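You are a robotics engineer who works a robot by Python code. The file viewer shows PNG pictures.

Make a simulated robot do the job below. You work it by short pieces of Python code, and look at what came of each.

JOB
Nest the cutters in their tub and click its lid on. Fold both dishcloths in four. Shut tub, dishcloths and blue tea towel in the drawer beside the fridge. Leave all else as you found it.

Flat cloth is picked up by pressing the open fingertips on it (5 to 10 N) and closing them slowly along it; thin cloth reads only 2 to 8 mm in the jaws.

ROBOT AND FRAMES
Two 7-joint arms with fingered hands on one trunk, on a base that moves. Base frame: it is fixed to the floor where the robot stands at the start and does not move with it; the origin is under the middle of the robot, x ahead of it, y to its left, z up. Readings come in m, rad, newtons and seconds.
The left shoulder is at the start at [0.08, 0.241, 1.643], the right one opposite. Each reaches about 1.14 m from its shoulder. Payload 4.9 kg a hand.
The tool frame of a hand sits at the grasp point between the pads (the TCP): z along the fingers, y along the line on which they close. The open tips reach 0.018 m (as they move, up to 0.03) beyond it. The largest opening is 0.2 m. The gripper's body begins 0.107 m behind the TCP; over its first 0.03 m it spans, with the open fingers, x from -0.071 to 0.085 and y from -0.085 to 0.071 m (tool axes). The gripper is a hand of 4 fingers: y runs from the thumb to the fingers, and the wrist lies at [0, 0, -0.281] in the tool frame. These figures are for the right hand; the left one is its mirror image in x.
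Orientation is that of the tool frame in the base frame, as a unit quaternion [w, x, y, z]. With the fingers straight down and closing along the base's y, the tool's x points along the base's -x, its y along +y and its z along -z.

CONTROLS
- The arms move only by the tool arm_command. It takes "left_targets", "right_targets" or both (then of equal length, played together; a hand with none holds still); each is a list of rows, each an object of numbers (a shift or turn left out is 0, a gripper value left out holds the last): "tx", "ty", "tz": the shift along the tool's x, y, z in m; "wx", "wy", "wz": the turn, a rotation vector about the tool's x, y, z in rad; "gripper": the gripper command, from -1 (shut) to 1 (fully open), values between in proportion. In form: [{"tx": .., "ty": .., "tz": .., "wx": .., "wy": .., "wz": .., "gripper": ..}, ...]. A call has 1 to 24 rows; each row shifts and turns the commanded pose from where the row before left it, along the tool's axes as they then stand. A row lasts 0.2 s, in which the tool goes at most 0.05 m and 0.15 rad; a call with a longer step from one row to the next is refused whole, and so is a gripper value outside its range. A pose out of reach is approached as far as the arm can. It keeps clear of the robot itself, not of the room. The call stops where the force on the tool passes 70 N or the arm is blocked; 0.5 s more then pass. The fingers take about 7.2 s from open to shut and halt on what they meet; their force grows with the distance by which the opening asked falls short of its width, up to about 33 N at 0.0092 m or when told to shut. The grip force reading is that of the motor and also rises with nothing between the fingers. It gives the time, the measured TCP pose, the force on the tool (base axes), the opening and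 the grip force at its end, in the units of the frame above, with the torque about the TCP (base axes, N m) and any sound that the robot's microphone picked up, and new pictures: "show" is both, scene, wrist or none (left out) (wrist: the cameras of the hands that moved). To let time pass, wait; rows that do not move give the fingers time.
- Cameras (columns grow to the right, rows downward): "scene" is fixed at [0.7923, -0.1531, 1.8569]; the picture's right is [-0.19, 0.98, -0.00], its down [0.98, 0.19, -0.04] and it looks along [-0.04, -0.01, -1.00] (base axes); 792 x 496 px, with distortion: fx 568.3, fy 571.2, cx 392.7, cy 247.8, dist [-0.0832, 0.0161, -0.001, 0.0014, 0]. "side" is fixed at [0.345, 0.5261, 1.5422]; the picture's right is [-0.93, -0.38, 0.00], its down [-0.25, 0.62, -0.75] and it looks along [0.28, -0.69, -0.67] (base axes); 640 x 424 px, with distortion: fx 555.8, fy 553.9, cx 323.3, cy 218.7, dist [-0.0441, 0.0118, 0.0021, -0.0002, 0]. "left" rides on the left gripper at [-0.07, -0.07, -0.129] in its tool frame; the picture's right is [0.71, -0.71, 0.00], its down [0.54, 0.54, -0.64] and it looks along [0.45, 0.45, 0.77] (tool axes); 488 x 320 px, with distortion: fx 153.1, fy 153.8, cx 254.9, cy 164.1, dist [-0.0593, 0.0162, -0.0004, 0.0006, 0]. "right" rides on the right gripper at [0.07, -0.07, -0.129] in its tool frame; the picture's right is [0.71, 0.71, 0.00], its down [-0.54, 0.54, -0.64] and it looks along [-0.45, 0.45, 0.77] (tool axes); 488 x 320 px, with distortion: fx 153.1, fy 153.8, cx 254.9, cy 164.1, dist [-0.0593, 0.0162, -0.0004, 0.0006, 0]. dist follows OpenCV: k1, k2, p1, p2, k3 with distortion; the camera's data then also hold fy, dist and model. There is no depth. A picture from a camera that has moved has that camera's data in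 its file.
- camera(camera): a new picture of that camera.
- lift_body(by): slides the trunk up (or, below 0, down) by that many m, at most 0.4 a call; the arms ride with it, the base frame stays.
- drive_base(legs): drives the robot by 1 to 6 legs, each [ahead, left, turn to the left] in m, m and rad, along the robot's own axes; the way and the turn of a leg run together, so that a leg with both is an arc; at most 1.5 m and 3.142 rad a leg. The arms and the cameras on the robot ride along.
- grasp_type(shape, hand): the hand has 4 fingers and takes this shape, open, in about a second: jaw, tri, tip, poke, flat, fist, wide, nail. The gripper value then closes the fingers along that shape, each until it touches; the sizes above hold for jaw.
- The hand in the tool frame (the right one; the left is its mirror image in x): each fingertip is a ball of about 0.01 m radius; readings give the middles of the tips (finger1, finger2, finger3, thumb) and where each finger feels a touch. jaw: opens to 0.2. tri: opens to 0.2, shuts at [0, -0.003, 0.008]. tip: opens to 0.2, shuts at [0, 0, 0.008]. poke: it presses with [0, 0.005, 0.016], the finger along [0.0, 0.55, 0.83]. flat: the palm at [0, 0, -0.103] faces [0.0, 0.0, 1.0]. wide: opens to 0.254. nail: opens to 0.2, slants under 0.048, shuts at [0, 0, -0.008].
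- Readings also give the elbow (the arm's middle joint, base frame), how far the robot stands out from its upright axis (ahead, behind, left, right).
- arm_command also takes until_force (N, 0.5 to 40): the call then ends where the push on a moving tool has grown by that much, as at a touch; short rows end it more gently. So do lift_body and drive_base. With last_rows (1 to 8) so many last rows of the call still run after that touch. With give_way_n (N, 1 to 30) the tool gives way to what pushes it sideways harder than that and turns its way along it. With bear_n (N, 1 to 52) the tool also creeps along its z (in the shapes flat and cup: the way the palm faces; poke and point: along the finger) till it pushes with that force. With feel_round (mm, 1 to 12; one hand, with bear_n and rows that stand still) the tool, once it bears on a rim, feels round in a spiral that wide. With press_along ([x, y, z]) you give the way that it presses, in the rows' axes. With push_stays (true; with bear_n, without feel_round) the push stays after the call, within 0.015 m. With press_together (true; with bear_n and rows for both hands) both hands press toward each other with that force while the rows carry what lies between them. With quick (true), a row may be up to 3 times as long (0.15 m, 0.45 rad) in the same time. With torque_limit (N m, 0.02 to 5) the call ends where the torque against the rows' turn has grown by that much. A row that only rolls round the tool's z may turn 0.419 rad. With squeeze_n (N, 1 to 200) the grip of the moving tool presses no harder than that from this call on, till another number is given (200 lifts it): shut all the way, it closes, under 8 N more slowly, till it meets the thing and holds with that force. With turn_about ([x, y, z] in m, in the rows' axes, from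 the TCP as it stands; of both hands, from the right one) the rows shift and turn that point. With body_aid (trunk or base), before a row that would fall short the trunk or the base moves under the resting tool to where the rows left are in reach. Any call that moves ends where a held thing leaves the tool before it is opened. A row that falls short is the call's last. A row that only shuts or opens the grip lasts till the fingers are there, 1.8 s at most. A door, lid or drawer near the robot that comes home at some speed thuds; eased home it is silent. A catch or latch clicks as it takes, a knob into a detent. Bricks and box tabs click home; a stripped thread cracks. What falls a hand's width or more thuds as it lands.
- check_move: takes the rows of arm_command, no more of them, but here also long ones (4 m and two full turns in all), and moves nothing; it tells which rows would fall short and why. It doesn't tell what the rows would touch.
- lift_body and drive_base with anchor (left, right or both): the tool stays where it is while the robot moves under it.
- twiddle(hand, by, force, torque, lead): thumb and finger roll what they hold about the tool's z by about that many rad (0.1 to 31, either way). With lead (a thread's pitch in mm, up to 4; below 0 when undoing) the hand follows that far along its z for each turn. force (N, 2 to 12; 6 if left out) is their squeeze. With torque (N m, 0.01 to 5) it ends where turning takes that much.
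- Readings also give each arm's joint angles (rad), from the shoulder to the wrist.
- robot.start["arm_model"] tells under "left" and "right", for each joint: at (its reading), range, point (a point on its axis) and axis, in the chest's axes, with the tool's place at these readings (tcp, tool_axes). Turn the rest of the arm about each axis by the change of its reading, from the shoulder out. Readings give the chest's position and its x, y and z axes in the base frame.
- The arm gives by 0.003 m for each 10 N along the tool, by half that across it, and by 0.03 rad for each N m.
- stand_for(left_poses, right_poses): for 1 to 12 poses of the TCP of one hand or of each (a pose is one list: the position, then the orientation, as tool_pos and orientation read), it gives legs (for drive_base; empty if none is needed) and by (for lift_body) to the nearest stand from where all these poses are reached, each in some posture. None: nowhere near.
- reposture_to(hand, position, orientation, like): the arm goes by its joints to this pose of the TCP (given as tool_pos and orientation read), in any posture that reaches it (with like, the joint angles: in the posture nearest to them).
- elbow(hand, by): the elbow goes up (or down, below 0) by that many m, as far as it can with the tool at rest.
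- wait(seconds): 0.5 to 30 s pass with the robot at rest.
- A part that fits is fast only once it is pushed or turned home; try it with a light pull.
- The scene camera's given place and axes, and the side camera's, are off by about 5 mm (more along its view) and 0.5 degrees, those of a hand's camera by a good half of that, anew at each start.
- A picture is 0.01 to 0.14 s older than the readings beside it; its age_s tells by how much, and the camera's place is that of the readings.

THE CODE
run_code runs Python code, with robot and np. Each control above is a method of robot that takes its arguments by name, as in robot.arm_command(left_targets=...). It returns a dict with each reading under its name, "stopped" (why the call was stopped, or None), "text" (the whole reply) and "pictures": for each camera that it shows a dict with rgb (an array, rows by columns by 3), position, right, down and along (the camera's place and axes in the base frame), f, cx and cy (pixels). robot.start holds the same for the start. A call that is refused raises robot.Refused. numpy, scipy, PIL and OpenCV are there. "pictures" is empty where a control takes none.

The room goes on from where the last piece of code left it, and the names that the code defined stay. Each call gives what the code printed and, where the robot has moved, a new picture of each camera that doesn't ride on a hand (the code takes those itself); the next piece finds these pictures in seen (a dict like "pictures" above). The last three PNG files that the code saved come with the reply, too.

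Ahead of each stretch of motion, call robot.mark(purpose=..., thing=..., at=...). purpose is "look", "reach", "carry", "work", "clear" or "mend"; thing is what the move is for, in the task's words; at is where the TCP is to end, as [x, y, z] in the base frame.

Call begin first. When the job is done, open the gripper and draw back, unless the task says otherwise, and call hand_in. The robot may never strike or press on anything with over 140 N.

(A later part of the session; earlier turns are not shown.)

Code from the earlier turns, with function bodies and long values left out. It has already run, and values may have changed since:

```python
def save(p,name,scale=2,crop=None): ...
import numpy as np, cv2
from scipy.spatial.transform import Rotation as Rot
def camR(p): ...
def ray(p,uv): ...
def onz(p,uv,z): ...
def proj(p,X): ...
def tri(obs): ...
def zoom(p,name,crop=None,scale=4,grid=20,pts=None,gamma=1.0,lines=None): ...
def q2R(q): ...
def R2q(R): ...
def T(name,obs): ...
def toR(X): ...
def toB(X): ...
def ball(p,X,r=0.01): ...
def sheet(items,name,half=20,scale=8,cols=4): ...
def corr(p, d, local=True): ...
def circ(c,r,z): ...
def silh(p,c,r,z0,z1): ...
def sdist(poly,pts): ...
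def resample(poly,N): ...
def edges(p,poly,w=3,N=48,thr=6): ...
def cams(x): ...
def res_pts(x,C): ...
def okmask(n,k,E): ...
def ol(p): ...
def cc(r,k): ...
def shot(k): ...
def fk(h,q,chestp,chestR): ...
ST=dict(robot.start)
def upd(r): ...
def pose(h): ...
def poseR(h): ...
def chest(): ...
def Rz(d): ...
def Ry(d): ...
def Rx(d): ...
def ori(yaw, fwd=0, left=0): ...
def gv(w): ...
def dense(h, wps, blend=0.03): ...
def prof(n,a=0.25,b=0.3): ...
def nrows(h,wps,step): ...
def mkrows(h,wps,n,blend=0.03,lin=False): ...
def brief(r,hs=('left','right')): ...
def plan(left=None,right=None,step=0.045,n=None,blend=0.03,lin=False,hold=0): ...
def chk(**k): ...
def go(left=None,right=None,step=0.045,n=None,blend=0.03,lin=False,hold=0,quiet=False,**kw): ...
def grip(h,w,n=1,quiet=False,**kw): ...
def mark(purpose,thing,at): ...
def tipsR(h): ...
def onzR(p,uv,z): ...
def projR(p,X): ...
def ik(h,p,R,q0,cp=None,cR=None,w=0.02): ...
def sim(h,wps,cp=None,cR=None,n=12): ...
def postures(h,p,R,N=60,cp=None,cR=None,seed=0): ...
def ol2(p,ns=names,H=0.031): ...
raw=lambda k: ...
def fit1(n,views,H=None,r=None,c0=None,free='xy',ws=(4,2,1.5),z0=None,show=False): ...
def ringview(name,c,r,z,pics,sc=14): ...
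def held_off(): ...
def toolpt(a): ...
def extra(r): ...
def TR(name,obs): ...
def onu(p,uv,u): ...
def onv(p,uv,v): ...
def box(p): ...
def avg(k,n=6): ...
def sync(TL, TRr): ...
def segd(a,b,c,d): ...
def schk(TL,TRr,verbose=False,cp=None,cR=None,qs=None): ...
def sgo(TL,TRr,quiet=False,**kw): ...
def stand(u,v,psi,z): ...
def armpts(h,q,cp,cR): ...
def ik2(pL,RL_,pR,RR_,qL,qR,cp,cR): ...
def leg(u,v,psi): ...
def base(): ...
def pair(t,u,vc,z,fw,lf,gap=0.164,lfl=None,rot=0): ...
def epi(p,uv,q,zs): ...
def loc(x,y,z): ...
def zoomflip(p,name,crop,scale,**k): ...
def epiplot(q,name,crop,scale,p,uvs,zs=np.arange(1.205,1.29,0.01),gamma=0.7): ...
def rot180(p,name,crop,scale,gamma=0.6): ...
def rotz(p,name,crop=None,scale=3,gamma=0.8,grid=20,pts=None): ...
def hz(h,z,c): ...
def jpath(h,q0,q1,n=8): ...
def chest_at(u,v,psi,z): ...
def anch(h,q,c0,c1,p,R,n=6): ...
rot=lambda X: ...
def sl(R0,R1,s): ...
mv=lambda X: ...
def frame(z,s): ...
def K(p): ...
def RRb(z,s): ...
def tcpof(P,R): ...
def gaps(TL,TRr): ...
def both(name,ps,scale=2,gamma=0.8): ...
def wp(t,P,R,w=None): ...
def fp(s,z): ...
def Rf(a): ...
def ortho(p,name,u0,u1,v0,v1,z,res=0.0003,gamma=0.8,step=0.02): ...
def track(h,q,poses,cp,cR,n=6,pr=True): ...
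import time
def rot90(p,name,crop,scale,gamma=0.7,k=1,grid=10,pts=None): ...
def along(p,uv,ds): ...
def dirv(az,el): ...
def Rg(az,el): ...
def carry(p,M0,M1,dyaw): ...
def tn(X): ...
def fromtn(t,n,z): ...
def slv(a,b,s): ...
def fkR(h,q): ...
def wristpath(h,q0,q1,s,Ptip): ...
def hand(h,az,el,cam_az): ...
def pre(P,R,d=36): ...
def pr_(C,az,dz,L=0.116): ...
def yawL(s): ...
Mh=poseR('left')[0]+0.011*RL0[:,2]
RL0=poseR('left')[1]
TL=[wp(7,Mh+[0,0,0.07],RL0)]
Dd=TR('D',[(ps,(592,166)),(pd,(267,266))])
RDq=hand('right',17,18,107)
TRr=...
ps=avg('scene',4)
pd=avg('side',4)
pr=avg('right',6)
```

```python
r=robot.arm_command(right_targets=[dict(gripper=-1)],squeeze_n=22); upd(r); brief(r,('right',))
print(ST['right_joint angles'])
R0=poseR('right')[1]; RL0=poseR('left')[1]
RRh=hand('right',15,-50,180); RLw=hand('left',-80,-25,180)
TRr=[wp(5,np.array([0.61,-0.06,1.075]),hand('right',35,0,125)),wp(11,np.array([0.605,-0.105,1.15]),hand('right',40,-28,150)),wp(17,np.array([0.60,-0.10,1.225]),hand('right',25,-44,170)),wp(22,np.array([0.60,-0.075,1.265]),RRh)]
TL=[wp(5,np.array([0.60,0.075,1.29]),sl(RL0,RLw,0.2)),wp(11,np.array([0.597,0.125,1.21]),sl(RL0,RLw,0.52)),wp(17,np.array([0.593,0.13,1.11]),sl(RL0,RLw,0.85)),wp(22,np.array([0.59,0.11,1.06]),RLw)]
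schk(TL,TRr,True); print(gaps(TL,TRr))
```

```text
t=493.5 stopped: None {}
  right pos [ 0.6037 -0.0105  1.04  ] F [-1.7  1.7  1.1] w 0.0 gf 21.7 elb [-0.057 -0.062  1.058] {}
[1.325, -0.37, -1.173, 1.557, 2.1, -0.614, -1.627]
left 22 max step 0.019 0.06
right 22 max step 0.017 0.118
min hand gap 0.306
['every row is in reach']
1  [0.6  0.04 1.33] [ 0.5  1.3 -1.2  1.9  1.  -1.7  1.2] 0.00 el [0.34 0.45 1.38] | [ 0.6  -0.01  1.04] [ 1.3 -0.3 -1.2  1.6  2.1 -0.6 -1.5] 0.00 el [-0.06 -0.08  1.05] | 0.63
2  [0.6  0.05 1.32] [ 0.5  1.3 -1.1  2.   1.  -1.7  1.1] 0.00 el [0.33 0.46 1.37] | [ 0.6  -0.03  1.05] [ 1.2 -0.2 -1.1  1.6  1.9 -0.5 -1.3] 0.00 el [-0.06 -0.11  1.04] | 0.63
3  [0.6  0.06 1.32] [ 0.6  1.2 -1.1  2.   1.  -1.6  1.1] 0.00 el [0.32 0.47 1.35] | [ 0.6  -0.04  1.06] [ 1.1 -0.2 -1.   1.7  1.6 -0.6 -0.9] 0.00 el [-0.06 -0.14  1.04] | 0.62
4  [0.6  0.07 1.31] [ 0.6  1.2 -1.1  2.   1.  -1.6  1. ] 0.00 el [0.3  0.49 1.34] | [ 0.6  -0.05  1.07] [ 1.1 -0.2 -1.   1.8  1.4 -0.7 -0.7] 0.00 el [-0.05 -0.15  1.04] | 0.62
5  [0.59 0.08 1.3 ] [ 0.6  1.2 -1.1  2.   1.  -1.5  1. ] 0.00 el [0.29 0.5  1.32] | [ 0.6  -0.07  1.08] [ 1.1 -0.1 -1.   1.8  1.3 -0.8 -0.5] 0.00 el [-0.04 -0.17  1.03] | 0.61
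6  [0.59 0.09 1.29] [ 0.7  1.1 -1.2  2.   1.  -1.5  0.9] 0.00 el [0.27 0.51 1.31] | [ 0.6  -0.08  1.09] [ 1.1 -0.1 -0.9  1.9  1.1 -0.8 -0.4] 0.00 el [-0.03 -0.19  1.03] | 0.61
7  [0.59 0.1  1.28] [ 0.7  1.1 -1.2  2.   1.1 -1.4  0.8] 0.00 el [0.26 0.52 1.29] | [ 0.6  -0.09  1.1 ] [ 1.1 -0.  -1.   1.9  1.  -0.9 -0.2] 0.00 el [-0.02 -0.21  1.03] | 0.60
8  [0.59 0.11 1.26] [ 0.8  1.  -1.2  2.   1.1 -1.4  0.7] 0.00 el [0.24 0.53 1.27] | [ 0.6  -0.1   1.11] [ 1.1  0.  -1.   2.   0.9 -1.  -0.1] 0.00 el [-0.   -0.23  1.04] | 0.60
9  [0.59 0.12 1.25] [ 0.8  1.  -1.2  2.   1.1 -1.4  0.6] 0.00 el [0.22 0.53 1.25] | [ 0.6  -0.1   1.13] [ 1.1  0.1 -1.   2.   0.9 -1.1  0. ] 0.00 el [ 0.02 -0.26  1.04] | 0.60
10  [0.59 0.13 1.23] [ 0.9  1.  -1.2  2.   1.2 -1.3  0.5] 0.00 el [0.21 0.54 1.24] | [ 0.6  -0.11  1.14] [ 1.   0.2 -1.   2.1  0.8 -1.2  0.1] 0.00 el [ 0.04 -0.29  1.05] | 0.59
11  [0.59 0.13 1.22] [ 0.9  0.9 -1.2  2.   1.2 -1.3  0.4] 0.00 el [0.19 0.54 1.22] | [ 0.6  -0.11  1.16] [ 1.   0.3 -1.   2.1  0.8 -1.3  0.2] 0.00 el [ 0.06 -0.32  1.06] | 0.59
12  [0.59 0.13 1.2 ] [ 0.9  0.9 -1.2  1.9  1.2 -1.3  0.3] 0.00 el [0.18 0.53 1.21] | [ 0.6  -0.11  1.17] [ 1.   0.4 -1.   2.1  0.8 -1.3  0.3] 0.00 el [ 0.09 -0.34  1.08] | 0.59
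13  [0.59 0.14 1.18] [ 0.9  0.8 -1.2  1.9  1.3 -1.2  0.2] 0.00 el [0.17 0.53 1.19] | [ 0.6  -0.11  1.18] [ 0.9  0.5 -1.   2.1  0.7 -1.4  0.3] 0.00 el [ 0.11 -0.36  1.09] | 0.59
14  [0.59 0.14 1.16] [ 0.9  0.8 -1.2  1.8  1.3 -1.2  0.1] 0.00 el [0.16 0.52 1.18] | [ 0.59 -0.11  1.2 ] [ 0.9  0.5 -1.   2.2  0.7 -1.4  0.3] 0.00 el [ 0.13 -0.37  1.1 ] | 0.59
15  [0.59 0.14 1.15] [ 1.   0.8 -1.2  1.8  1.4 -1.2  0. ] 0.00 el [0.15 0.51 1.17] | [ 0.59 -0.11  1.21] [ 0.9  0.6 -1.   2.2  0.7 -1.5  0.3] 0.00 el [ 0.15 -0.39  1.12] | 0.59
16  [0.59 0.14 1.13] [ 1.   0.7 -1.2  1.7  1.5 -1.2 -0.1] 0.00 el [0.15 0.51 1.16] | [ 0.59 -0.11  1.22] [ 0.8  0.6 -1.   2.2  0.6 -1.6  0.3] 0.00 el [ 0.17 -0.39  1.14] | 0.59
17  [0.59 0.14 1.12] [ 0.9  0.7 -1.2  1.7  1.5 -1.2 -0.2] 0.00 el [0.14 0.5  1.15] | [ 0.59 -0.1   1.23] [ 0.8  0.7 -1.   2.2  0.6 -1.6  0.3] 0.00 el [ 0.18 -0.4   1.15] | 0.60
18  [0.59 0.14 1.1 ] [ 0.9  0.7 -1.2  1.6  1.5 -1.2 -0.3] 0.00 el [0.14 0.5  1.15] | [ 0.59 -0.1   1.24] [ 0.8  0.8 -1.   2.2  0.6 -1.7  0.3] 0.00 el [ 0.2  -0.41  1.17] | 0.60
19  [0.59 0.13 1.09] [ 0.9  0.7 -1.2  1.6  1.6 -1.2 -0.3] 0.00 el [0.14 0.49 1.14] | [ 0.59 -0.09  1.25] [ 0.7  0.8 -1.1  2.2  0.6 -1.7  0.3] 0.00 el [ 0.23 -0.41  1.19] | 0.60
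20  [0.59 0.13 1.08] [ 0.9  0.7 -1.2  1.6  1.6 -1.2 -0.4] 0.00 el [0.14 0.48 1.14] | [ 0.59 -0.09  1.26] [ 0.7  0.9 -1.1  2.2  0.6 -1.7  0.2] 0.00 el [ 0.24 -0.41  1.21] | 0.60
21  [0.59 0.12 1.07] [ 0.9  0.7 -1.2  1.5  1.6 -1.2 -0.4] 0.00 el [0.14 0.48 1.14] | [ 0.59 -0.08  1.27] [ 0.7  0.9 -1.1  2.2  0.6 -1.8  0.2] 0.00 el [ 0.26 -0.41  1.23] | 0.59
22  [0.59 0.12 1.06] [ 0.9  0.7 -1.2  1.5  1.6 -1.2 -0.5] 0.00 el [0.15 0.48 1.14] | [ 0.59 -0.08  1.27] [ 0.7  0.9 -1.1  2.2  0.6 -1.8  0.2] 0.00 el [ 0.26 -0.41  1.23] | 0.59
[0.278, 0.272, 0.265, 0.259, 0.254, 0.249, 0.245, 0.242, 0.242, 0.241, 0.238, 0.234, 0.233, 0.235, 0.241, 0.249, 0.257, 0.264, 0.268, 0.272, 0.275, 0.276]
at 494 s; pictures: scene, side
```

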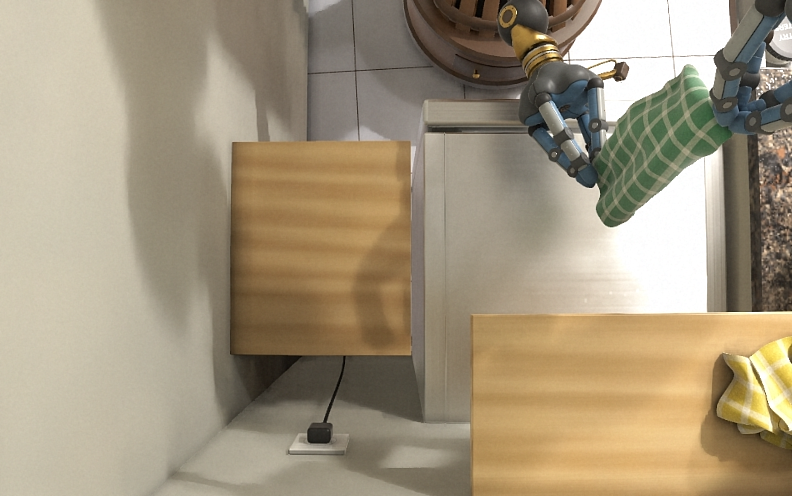

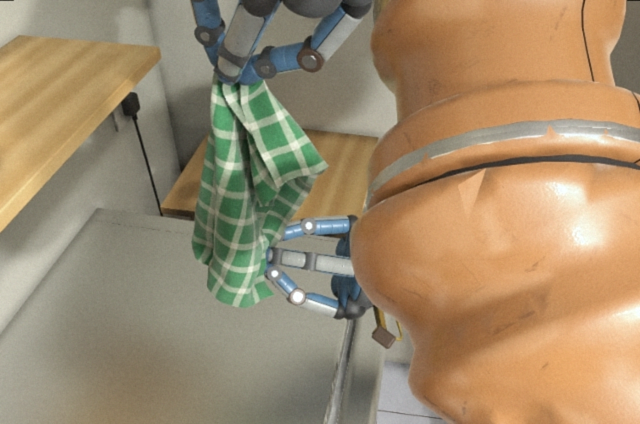

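```python
RLw=hand('left',-62,-25,200)
TRr=[wp(5,np.array([0.61,-0.07,1.075]),hand('right',35,0,125)),wp(11,np.array([0.605,-0.135,1.15]),hand('right',40,-28,150)),wp(17,np.array([0.60,-0.14,1.225]),hand('right',25,-44,170)),wp(22,np.array([0.60,-0.12,1.265]),RRh)]
TL=[wp(5,np.array([0.60,0.065,1.29]),sl(RL0,RLw,0.2)),wp(11,np.array([0.597,0.095,1.21]),sl(RL0,RLw,0.52)),wp(17,np.array([0.593,0.09,1.11]),sl(RL0,RLw,0.85)),wp(22,np.array([0.59,0.06,1.06]),RLw)]
schk(TL,TRr,False); print(gaps(TL,TRr))
for it in TL: print('wrist',it[1]-0.281*it[2][:,2])
mark('work','green dishcloth',[0.60,-0.12,1.27])
r=sgo(TL,TRr)
pd=avg('side',4); ps=avg('scene',4)
zoom(pd,'d.png',(150,0,450,380),3,grid=20,gamma=0.85)
```

```text
left 22 max step 0.019 0.047
right 22 max step 0.02 0.118
min hand gap 0.299
['every row is in reach']
[0.278, 0.272, 0.265, 0.259, 0.254, 0.249, 0.245, 0.243, 0.243, 0.242, 0.238, 0.233, 0.231, 0.233, 0.239, 0.248, 0.257, 0.264, 0.267, 0.27, 0.272, 0.273]
wrist [0.4509 0.1608 1.5221]
wrist [0.4496 0.2531 1.4063]
wrist [0.4589 0.3029 1.2582]
wrist [0.4658 0.2937 1.1834]
t=498.9 stopped: None {}
  left pos [0.5856 0.0677 1.0647] F [ 1.7 -0.4 -1.4] w 0.0009 gf 22.3 elb [0.093 0.473 1.113] {}
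  right pos [ 0.5923 -0.1232  1.2739] F [-0.3 -0.3 -0.4] w 0.0 gf 22.0 elb [ 0.241 -0.431  1.22 ] {}
at 500 s; pictures: scene, side, d.png
```

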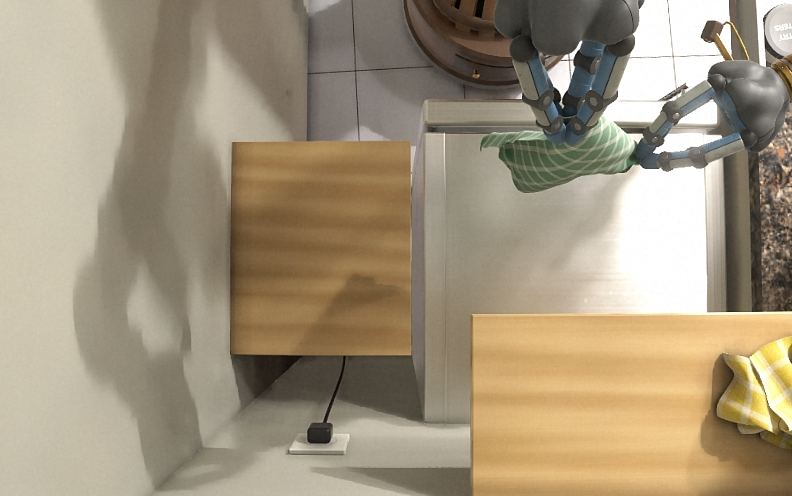

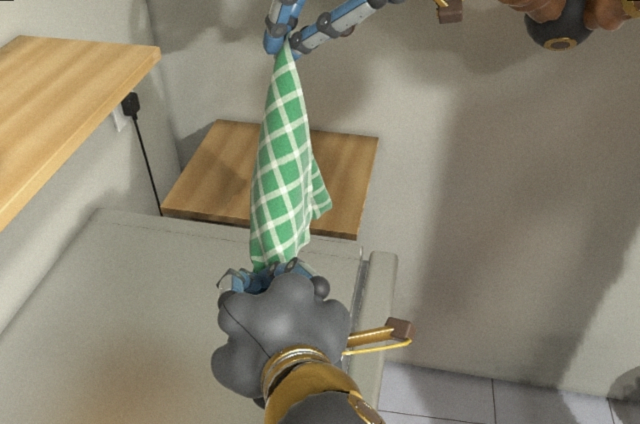

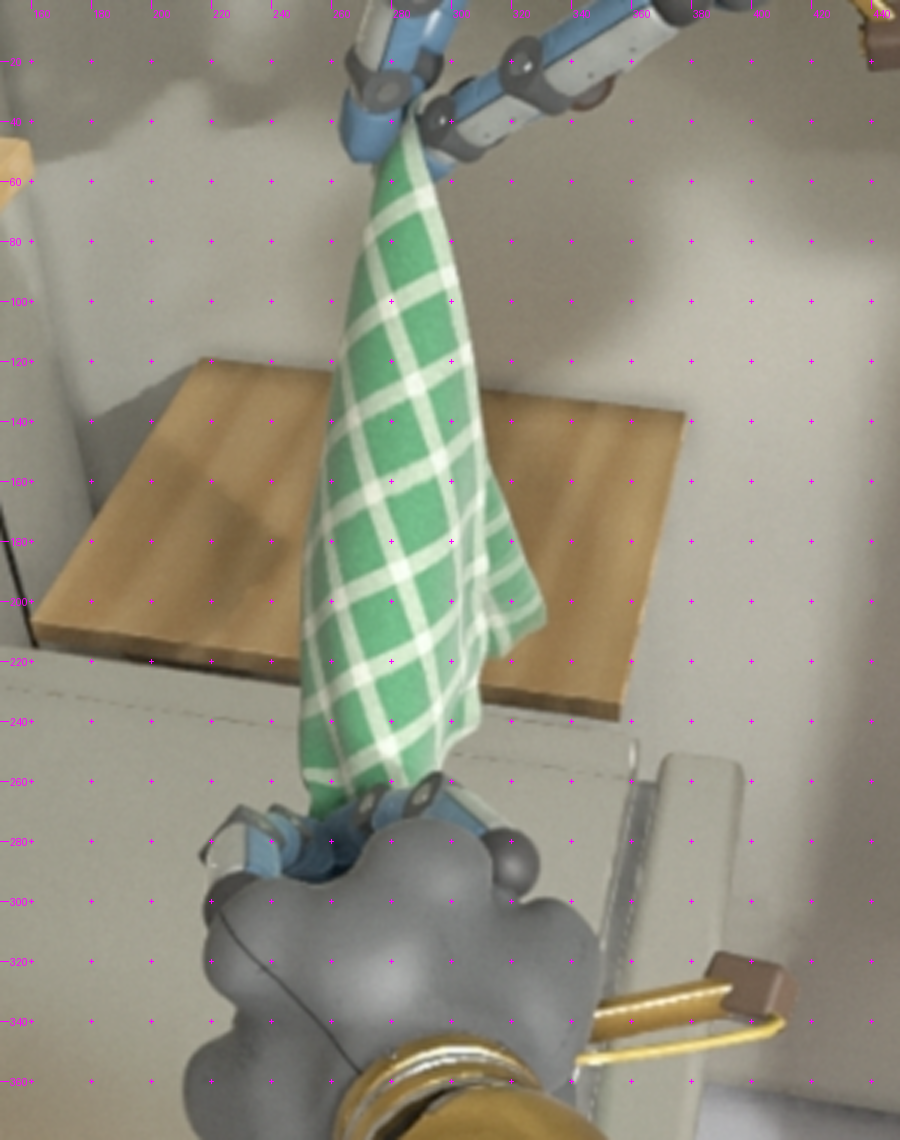

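```python
r=robot.arm_command(left_targets=[dict(gripper=gv(0.042))]); upd(r); brief(r,('left',))
time.sleep(2.5)
pd=avg('side',6); ps=avg('scene',6); pl=avg('left',8); pr=avg('right',6)
zoom(pd,'d.png',(200,20,380,320),4,grid=20,gamma=0.85)
zoom(ps,'s.png',(450,80,620,230),6,grid=20,gamma=0.75)
rot90(pl,'l.png',(110,0,360,170),5,gamma=0.7,k=3,grid=20)
```

```text
t=500.9 stopped: None {}
  left pos [0.5857 0.0677 1.0647] F [ 1.8 -0.3 -1.5] w 0.0426 gf 0.1 elb [0.093 0.473 1.113] {}
at 507 s; pictures: scene, side, d.png, s.png, l.png
```

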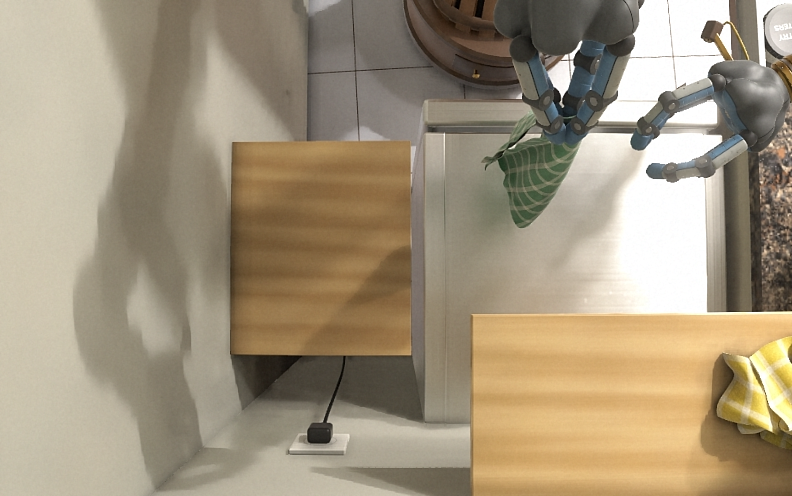

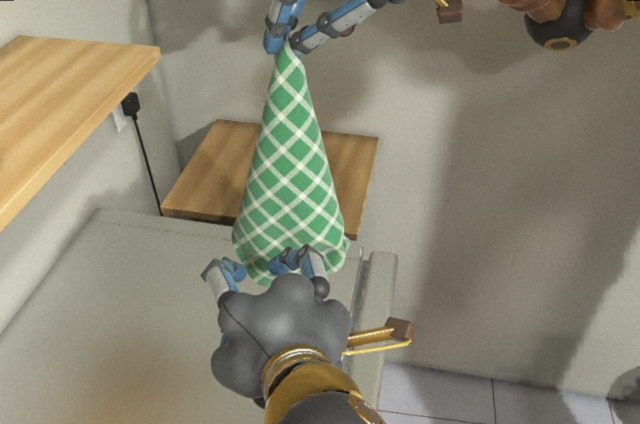

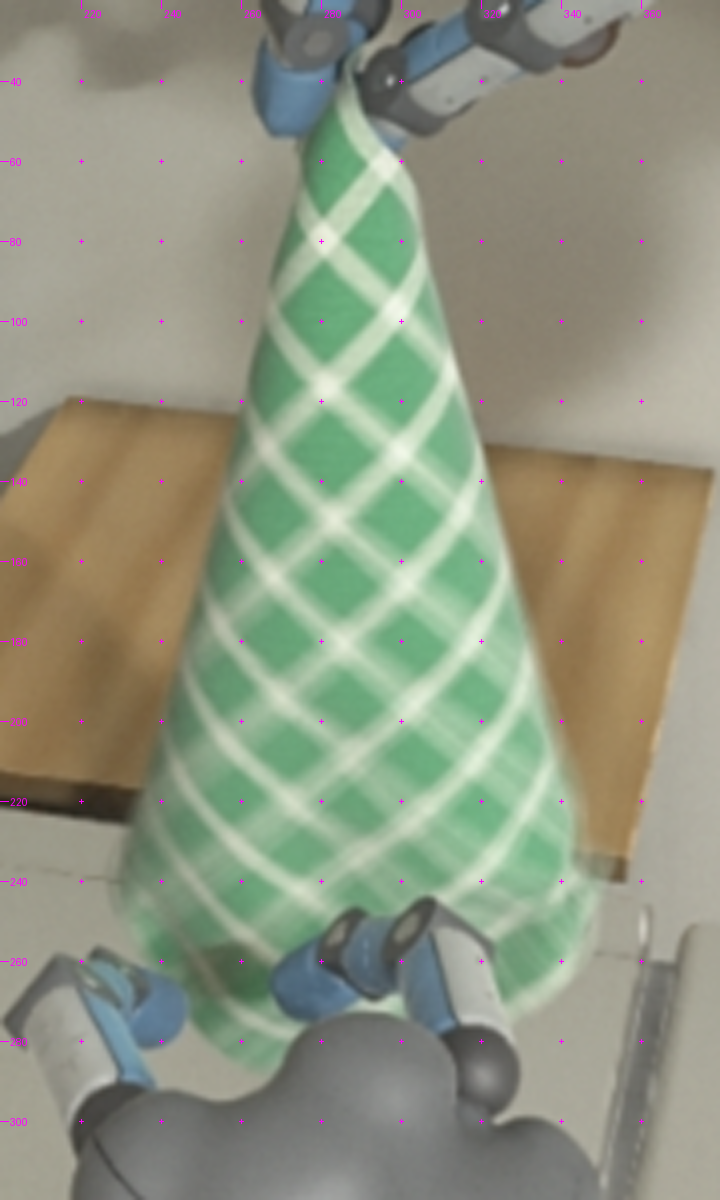

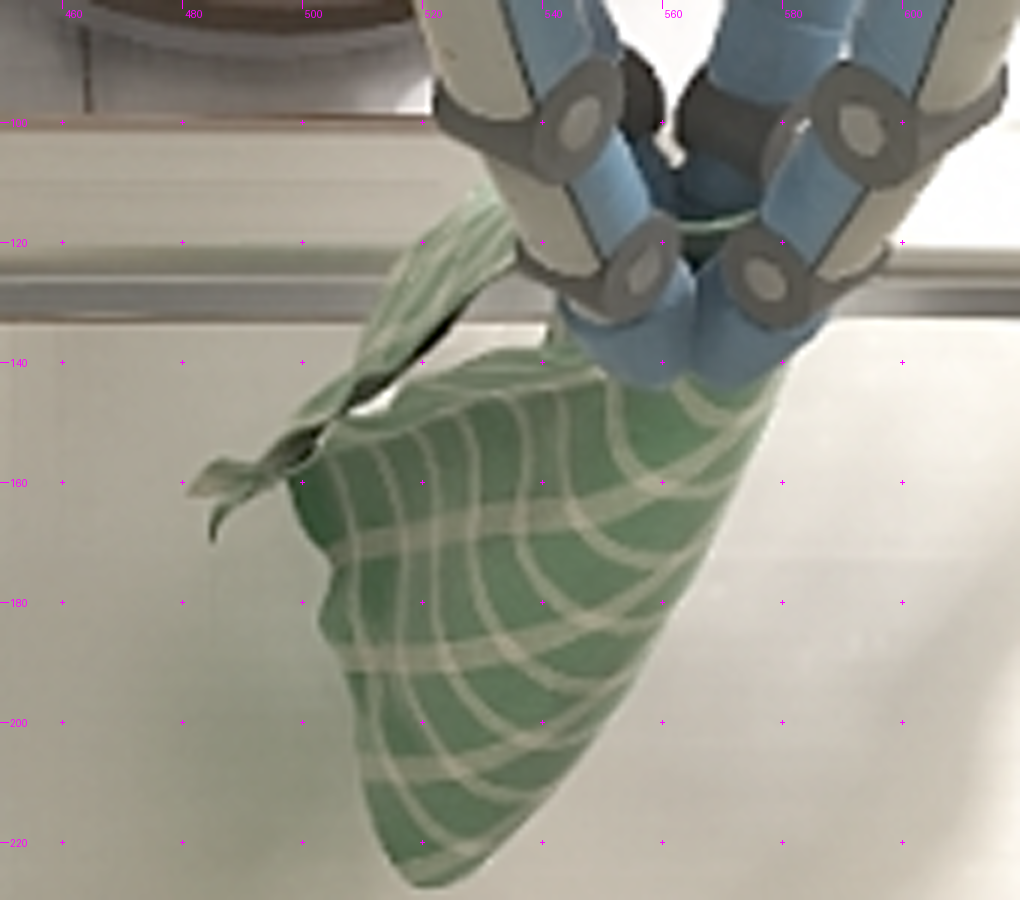

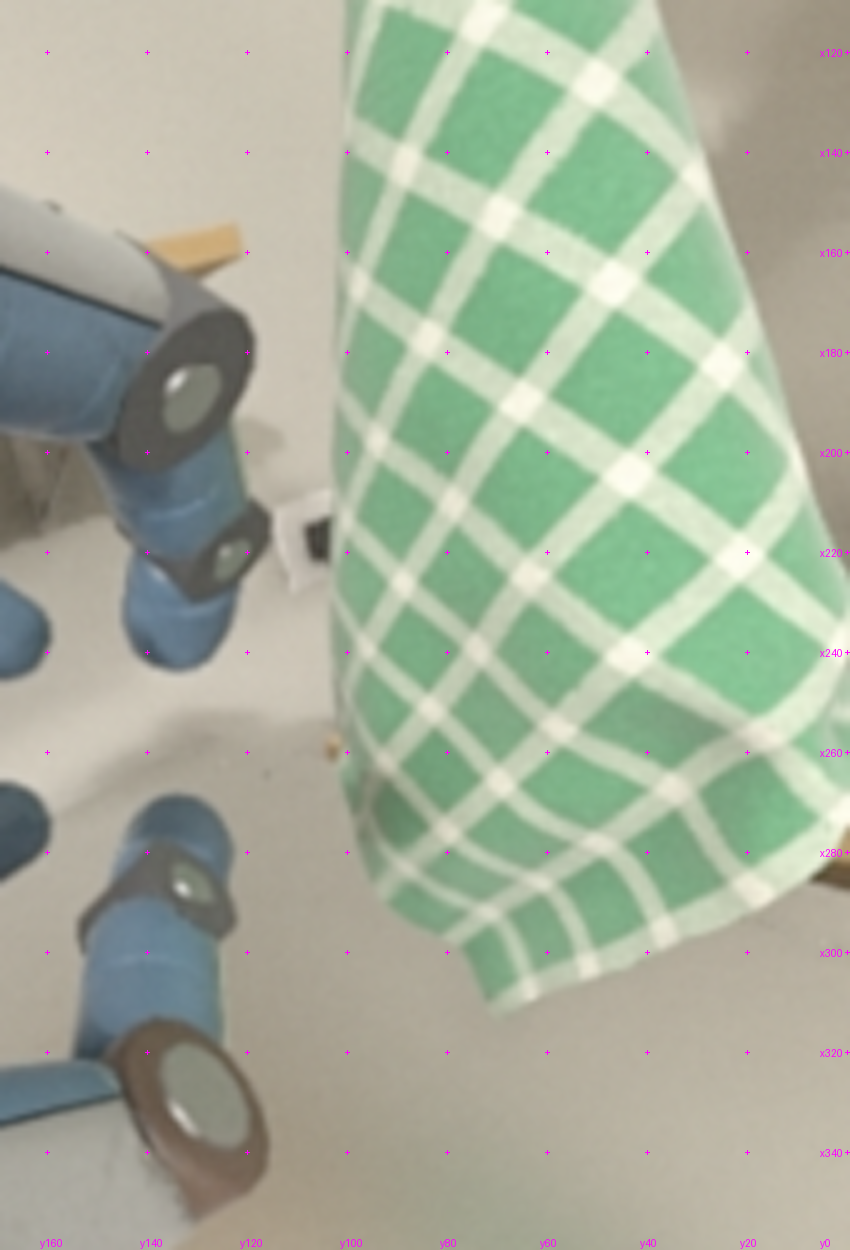

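```python
import inspect
ps=avg('scene',4); pd=avg('side',4); pl=avg('left',4); pr=avg('right',4)
rot90(ps,'a.png',(340,60,640,330),3,gamma=0.7,k=1,grid=20)
rot90(pd,'b.png',(150,0,520,424),2.4,gamma=0.7,k=0,grid=20)
rot90(pl,'c.png',(0,0,488,320),2.4,gamma=0.7,k=0,grid=20)
print(base(), poseR('left'), poseR('right'), ST['left_joint angles'], ST['right_joint angles'])
print(robot.start['arm_model']['right'])
```

```text
(array([-0.1393,  0.0231]), np.float64(0.859436692696234), 1.4801) (array([0.5857, 0.0677, 1.0647]), array([[ 0.5231,  0.7343,  0.4326],
       [ 0.6037,  0.0391, -0.7962],
       [-0.6016,  0.6777, -0.4229]])) (array([ 0.5927, -0.1232,  1.2737]), array([[-0.5504,  0.5608,  0.6185],
       [ 0.7881,  0.5934,  0.1634],
       [-0.2754,  0.5774, -0.7686]])) [1.058, 0.597, -1.443, 1.798, 1.281, -0.878, 0.003] [0.747, 0.902, -1.031, 2.185, 0.667, -1.792, 0.148]
{'at': [-1.50779, -0.63582, 1.20009, 1.98444, 0.59027, -1.69751, -1.09729], 'range': [[-1.8675, 1.8675], [-1.15192, 2.16421], [-2.56563, 2.56563], [0.03491, 2.56563], [-2.86234, 2.86234], [-2.00713, 2.00713], [-3.00197, 3.00197]], 'point': [[0.0741, -0.2376, 0.1112], [0.0744, -0.2378, 0.0009], [0.0698, -0.3175, -0.107], [0.0982, -0.4939, -0.3673], [0.2294, -0.453, -0.3843], [0.4773, -0.3264, -0.3482], [0.4776, -0.3266, -0.4182]], 'axis': [[0.0034, -0.0019, -1.0], [0.998, -0.063, 0.0035], [-0.0347, -0.5942, -0.8036], [0.3125, -0.7702, 0.556], [0.8832, 0.4511, 0.1285], [0.4543, -0.8908, 0.0049], [0.0042, -0.0033, -1.0]], 'slides': [False, False, False, False, False, False, False], 'tcp': [0.4785, -0.3273, -0.6289], 'tool_axes': [[-1.0, 0.0019, -0.0042], [0.002, 1.0, -0.0033], [0.0042, -0.0033, -1.0]]}
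at 507 s; pictures: a.png, b.png, c.png
```

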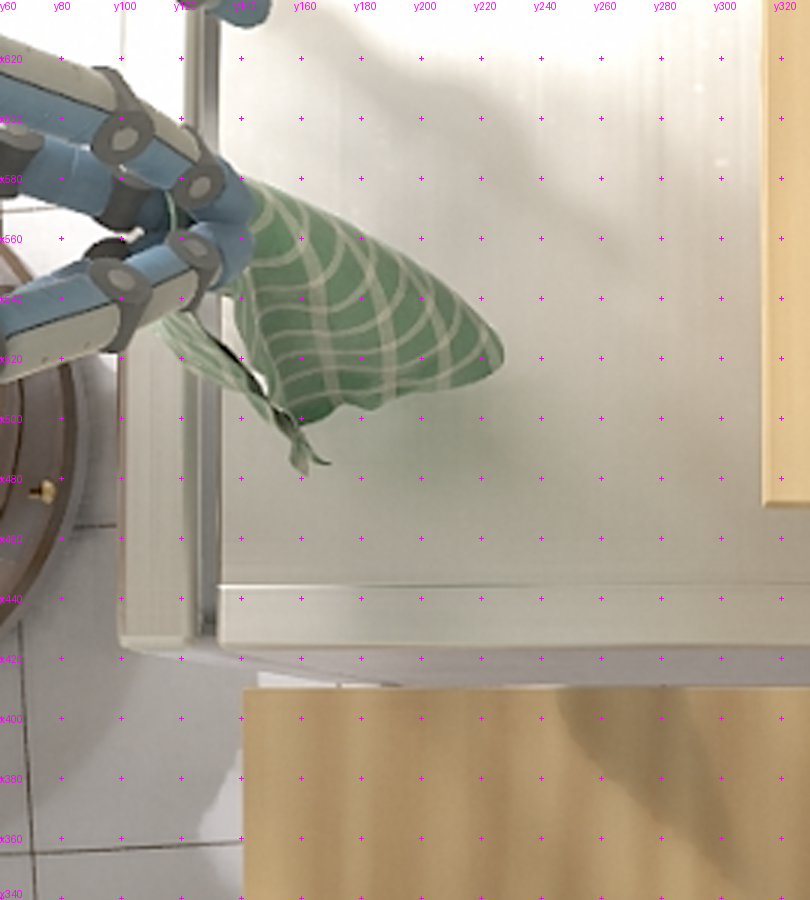

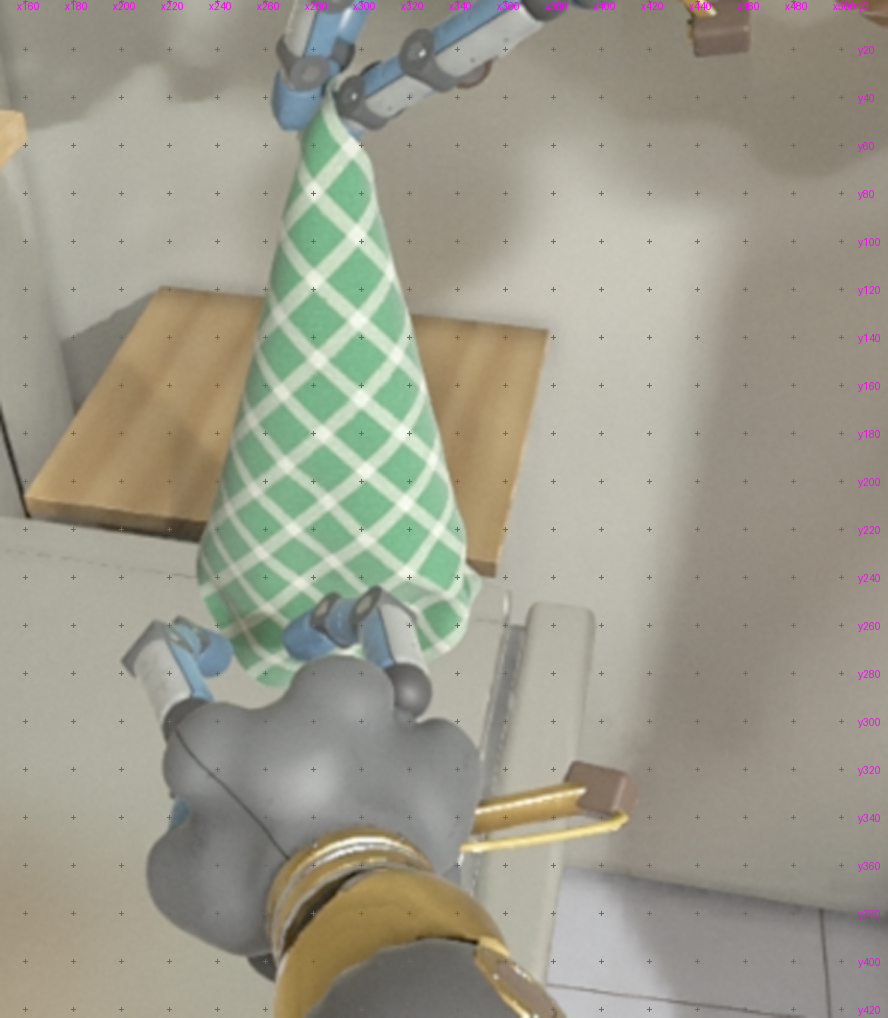

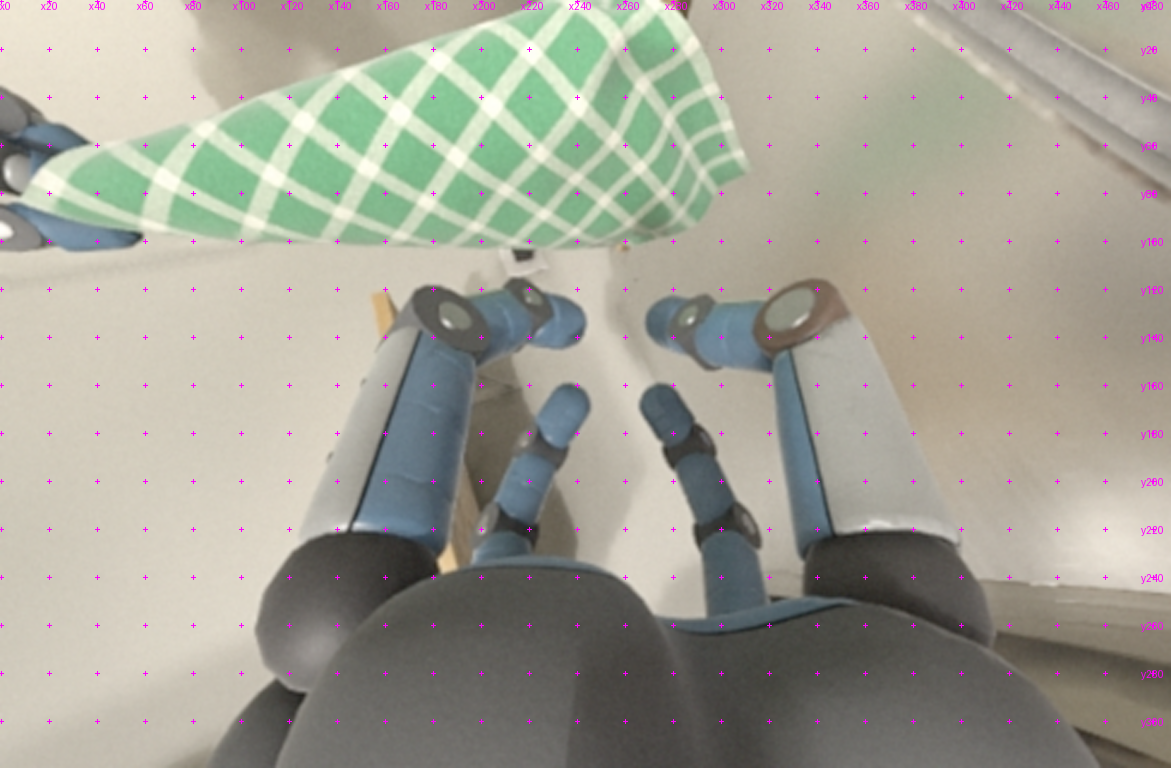

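```python
rot90(pr,'a.png',(120,0,400,200),4,gamma=0.7,k=0,grid=20)
rot90(ps,'b.png',(460,95,590,240),7,gamma=0.7,k=1,grid=10)
print(toR(pr['position']), toR(pl['position']))
for z in (1.05,1.0,0.95,0.9):
    print(z, onzR(ps,(481,161),z), onzR(ps,(485,169),z), projR(pr,onzR(ps,(481,161),z)), projR(pr,onzR(ps,(485,169),z)))
```

```text
[ 0.4386 -0.1304  1.3134] [0.4437 0.1247 1.1136]
1.05 [ 0.5947 -0.1754  1.05  ] [ 0.6062 -0.1698  1.05  ] [184.6762  14.5892] [191.8541  22.8483]
1.0 [ 0.5853 -0.1677  1.    ] [ 0.5975 -0.1617  1.    ] [183.4033 -19.8707] [191.1828  -8.8898]
0.95 [ 0.5758 -0.16    0.95  ] [ 0.5887 -0.1537  0.95  ] [181.2131 -56.3901] [189.9634 -41.3844]
0.9 [ 0.5664 -0.1523  0.9   ] [ 0.58   -0.1457  0.9   ] [177.5032 -98.1494] [187.823  -76.7509]
at 507 s; pictures: a.png, b.png
```

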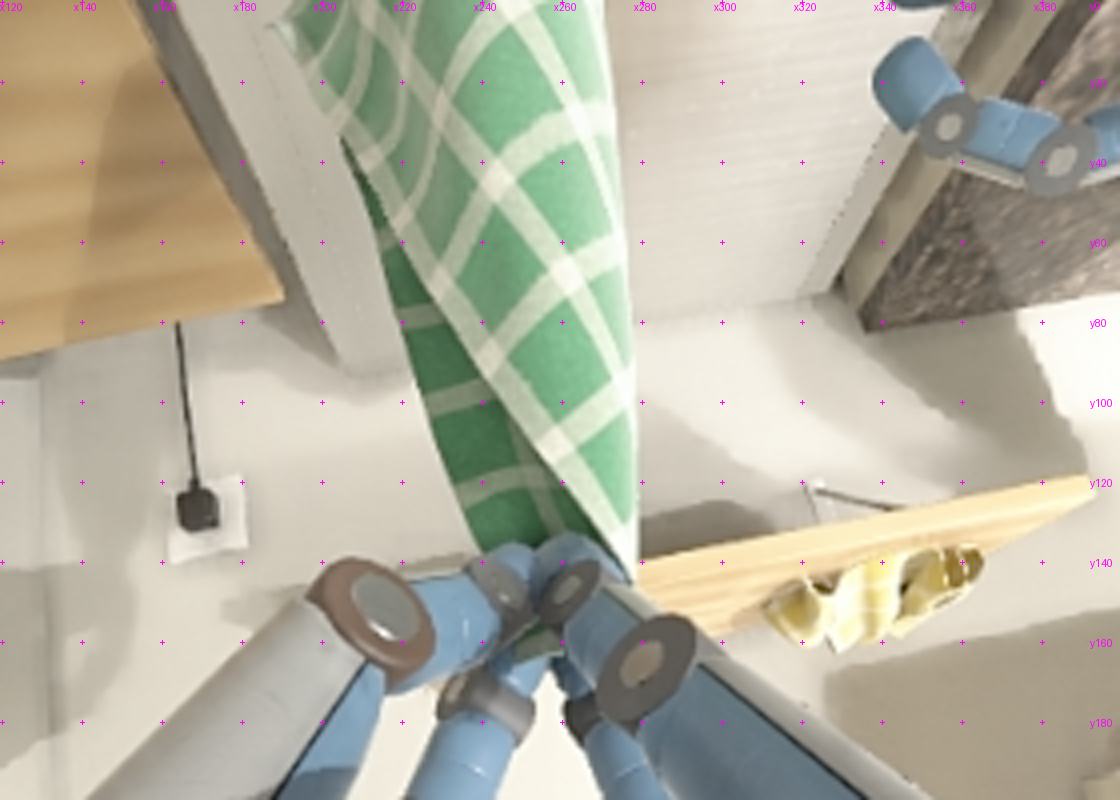

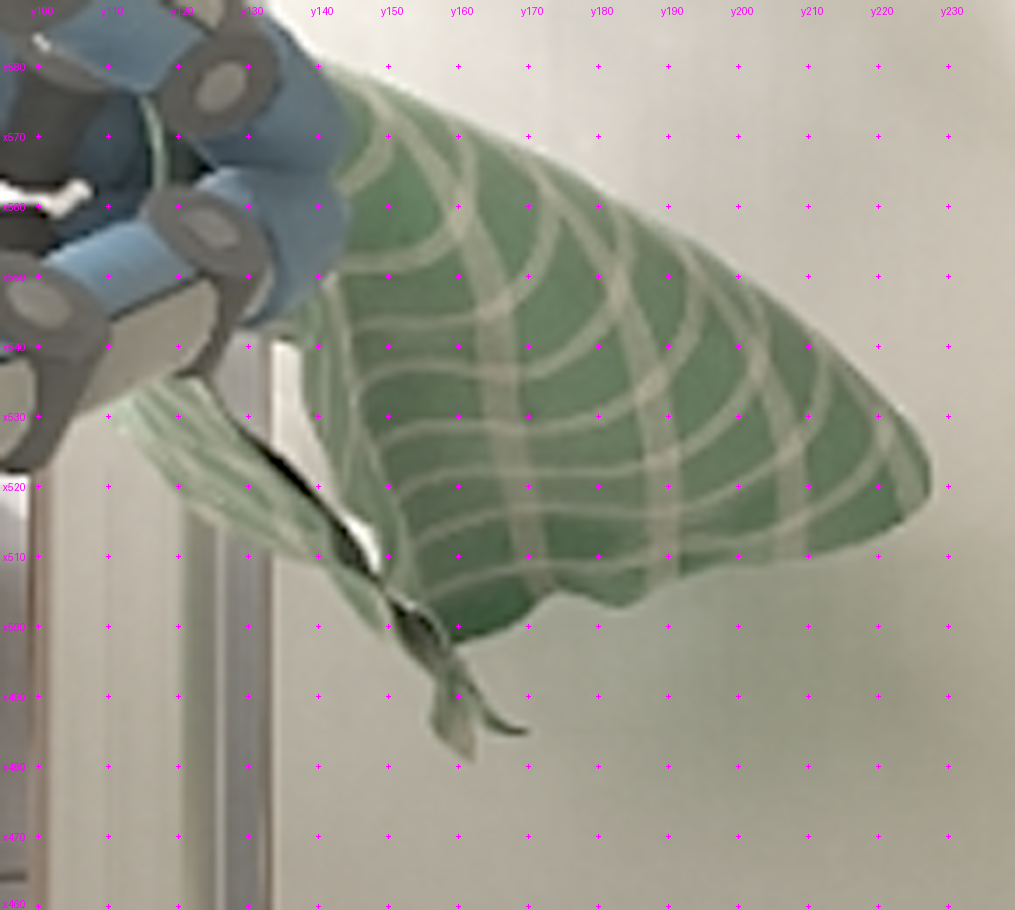

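```python
XA=TR('A',[(ps,(481,161)),(pr,(186,5))])
def roll(R,deg): return R@Rot.from_rotvec([0,0,np.radians(deg)]).as_matrix()
R1=roll(hand('right',35,-53,215),-68); R2=roll(hand('right',55,-55,235),-140)
TRr=[(12,(0.585,-0.14,1.29),R1),(24,(0.58,-0.16,1.295),R2)]
RLa=hand('left',-62,-5,190)
TL=[(24,(0.555,0.04,1.06),RLa,0.04)]
q=schk(TL,TRr,verbose=4)
```

```text
A [ 0.5923 -0.1721  1.0353] [array([0.7, 0.3]), array([-0.8, -0.3])]
left 24 max step 0.003 0.022
right 24 max step 0.003 0.217
min hand gap 0.329
['right hand would fall short: row 21, 22, 23, 24 (row 21: joint 7 at its end (1 is at the shoulder); short by 0.0 m and 0.052 rad; another posture of the arm reaches the last pose; with body_aid the robot looks for a place from which the rows are in reach)']
4  [0.58 0.07 1.06] [ 1.1  0.6 -1.4  1.8  1.3 -0.9 -0. ] 0.00 el [0.09 0.47 1.11] | [ 0.59 -0.13  1.28] [ 0.8  0.9 -1.1  2.2  0.7 -1.7 -0.2] 0.00 el [ 0.23 -0.46  1.23] | 0.57
8  [0.58 0.06 1.06] [ 1.1  0.5 -1.5  1.8  1.4 -0.8 -0.1] 0.00 el [0.08 0.46 1.1 ] | [ 0.59 -0.13  1.28] [ 0.9  1.1 -1.2  2.2  1.  -1.5 -1. ] 0.00 el [ 0.22 -0.51  1.29] | 0.62
12  [0.57 0.05 1.06] [ 1.1  0.5 -1.5  1.8  1.4 -0.8 -0.2] 0.00 el [0.06 0.44 1.08] | [ 0.58 -0.14  1.29] [ 1.   1.2 -1.2  2.1  1.2 -1.4 -1.6] 0.00 el [ 0.22 -0.54  1.34] | 0.65
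16  [0.56 0.05 1.06] [ 1.2  0.4 -1.5  1.7  1.5 -0.8 -0.4] 0.00 el [0.04 0.42 1.07] | [ 0.58 -0.15  1.29] [ 1.   1.3 -1.3  2.1  1.3 -1.4 -2.2] 0.00 el [ 0.21 -0.55  1.36] | 0.68
20  [0.56 0.04 1.06] [ 1.2  0.3 -1.5  1.7  1.6 -0.8 -0.5] 0.00 el [0.03 0.4  1.06] | [ 0.58 -0.16  1.29] [ 1.   1.3 -1.3  2.   1.4 -1.3 -2.9] 0.00 el [ 0.21 -0.56  1.38] | 0.72
24  [0.56 0.04 1.06] [ 1.2  0.3 -1.5  1.7  1.6 -0.8 -0.5] 0.00 el [0.02 0.39 1.06] | [ 0.58 -0.16  1.3 ] [ 1.1  1.9 -1.7  2.1  1.6 -0.7 -3. ] 0.46 el [ 0.19 -0.57  1.6 ] | 0.69
at 507 s; pictures: scene, side
```

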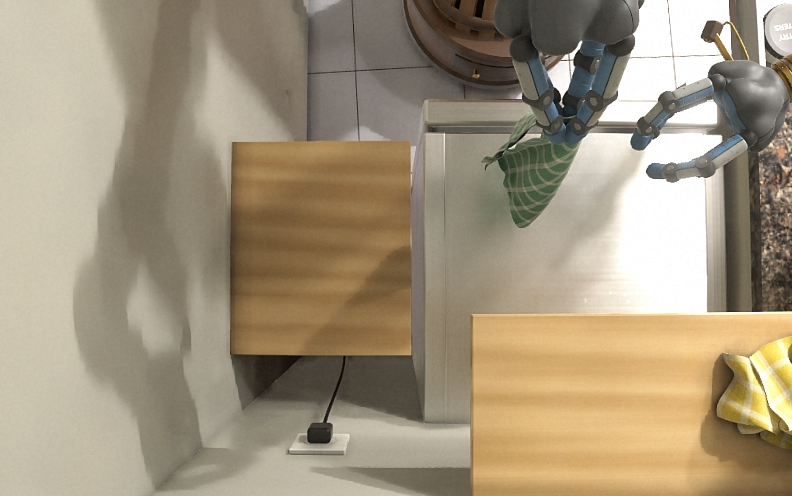

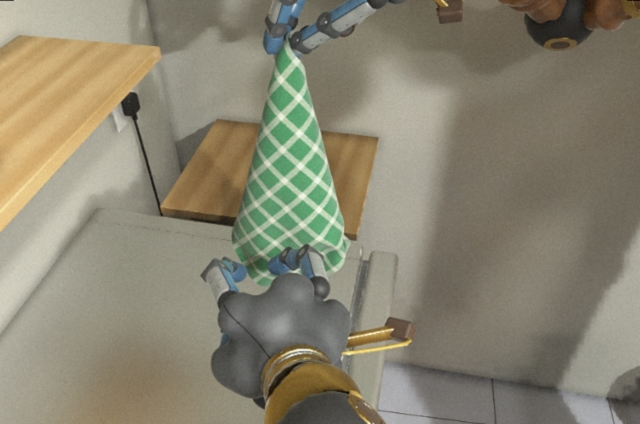

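```python
R1=roll(hand('right',17,-54,197),-76); R2=roll(hand('right',20,-58,200),-150)
TRr=[(16,(0.587,-0.125,1.29),R1),(32,(0.585,-0.125,1.295),R2)]
RLa=hand('left',-58,-5,190)
TL=[(32,(0.55,0.06,1.06),RLa,0.04)]
q=schk(TL,TRr,verbose=4)
```

```text
left 32 max step 0.002 0.017
right 32 max step 0.002 0.152
min hand gap 0.329
['every row is in reach']
4  [0.58 0.07 1.06] [ 1.1  0.6 -1.4  1.8  1.3 -0.9 -0. ] 0.00 el [0.09 0.47 1.11] | [ 0.59 -0.12  1.28] [ 0.8  0.9 -1.1  2.2  0.7 -1.8 -0. ] 0.00 el [ 0.24 -0.44  1.23] | 0.56
8  [0.58 0.07 1.06] [ 1.1  0.6 -1.5  1.8  1.3 -0.8 -0.1] 0.00 el [0.08 0.47 1.1 ] | [ 0.59 -0.12  1.28] [ 0.8  1.  -1.2  2.2  0.8 -1.7 -0.4] 0.00 el [ 0.24 -0.47  1.27] | 0.57
12  [0.57 0.07 1.06] [ 1.1  0.5 -1.5  1.8  1.3 -0.8 -0.1] 0.00 el [0.06 0.45 1.09] | [ 0.59 -0.12  1.29] [ 0.9  1.2 -1.2  2.2  0.9 -1.6 -0.9] 0.00 el [ 0.25 -0.5   1.33] | 0.59
16  [0.57 0.06 1.06] [ 1.2  0.4 -1.5  1.8  1.4 -0.8 -0.2] 0.00 el [0.05 0.44 1.08] | [ 0.59 -0.12  1.29] [ 0.9  1.3 -1.3  2.1  1.  -1.5 -1.3] 0.00 el [ 0.25 -0.52  1.37] | 0.61
20  [0.56 0.06 1.06] [ 1.3  0.4 -1.5  1.8  1.5 -0.8 -0.3] 0.00 el [0.03 0.42 1.07] | [ 0.59 -0.12  1.29] [ 0.9  1.4 -1.3  2.1  1.  -1.5 -1.6] 0.00 el [ 0.26 -0.53  1.4 ] | 0.62
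24  [0.56 0.06 1.06] [ 1.3  0.3 -1.6  1.8  1.5 -0.8 -0.4] 0.00 el [0.01 0.4  1.06] | [ 0.59 -0.12  1.29] [ 0.9  1.4 -1.4  2.1  1.1 -1.4 -2. ] 0.00 el [ 0.25 -0.53  1.43] | 0.64
28  [0.55 0.06 1.06] [ 1.4  0.3 -1.6  1.8  1.5 -0.8 -0.5] 0.00 el [0.   0.39 1.05] | [ 0.59 -0.12  1.29] [ 0.9  1.5 -1.4  2.1  1.2 -1.4 -2.4] 0.00 el [ 0.25 -0.54  1.46] | 0.65
32  [0.55 0.06 1.06] [ 1.4  0.3 -1.6  1.8  1.6 -0.8 -0.5] 0.00 el [-0.    0.38  1.05] | [ 0.58 -0.12  1.3 ] [ 0.9  1.5 -1.4  2.1  1.2 -1.3 -2.6] 0.00 el [ 0.25 -0.54  1.47] | 0.65
at 507 s; pictures: scene, side
```

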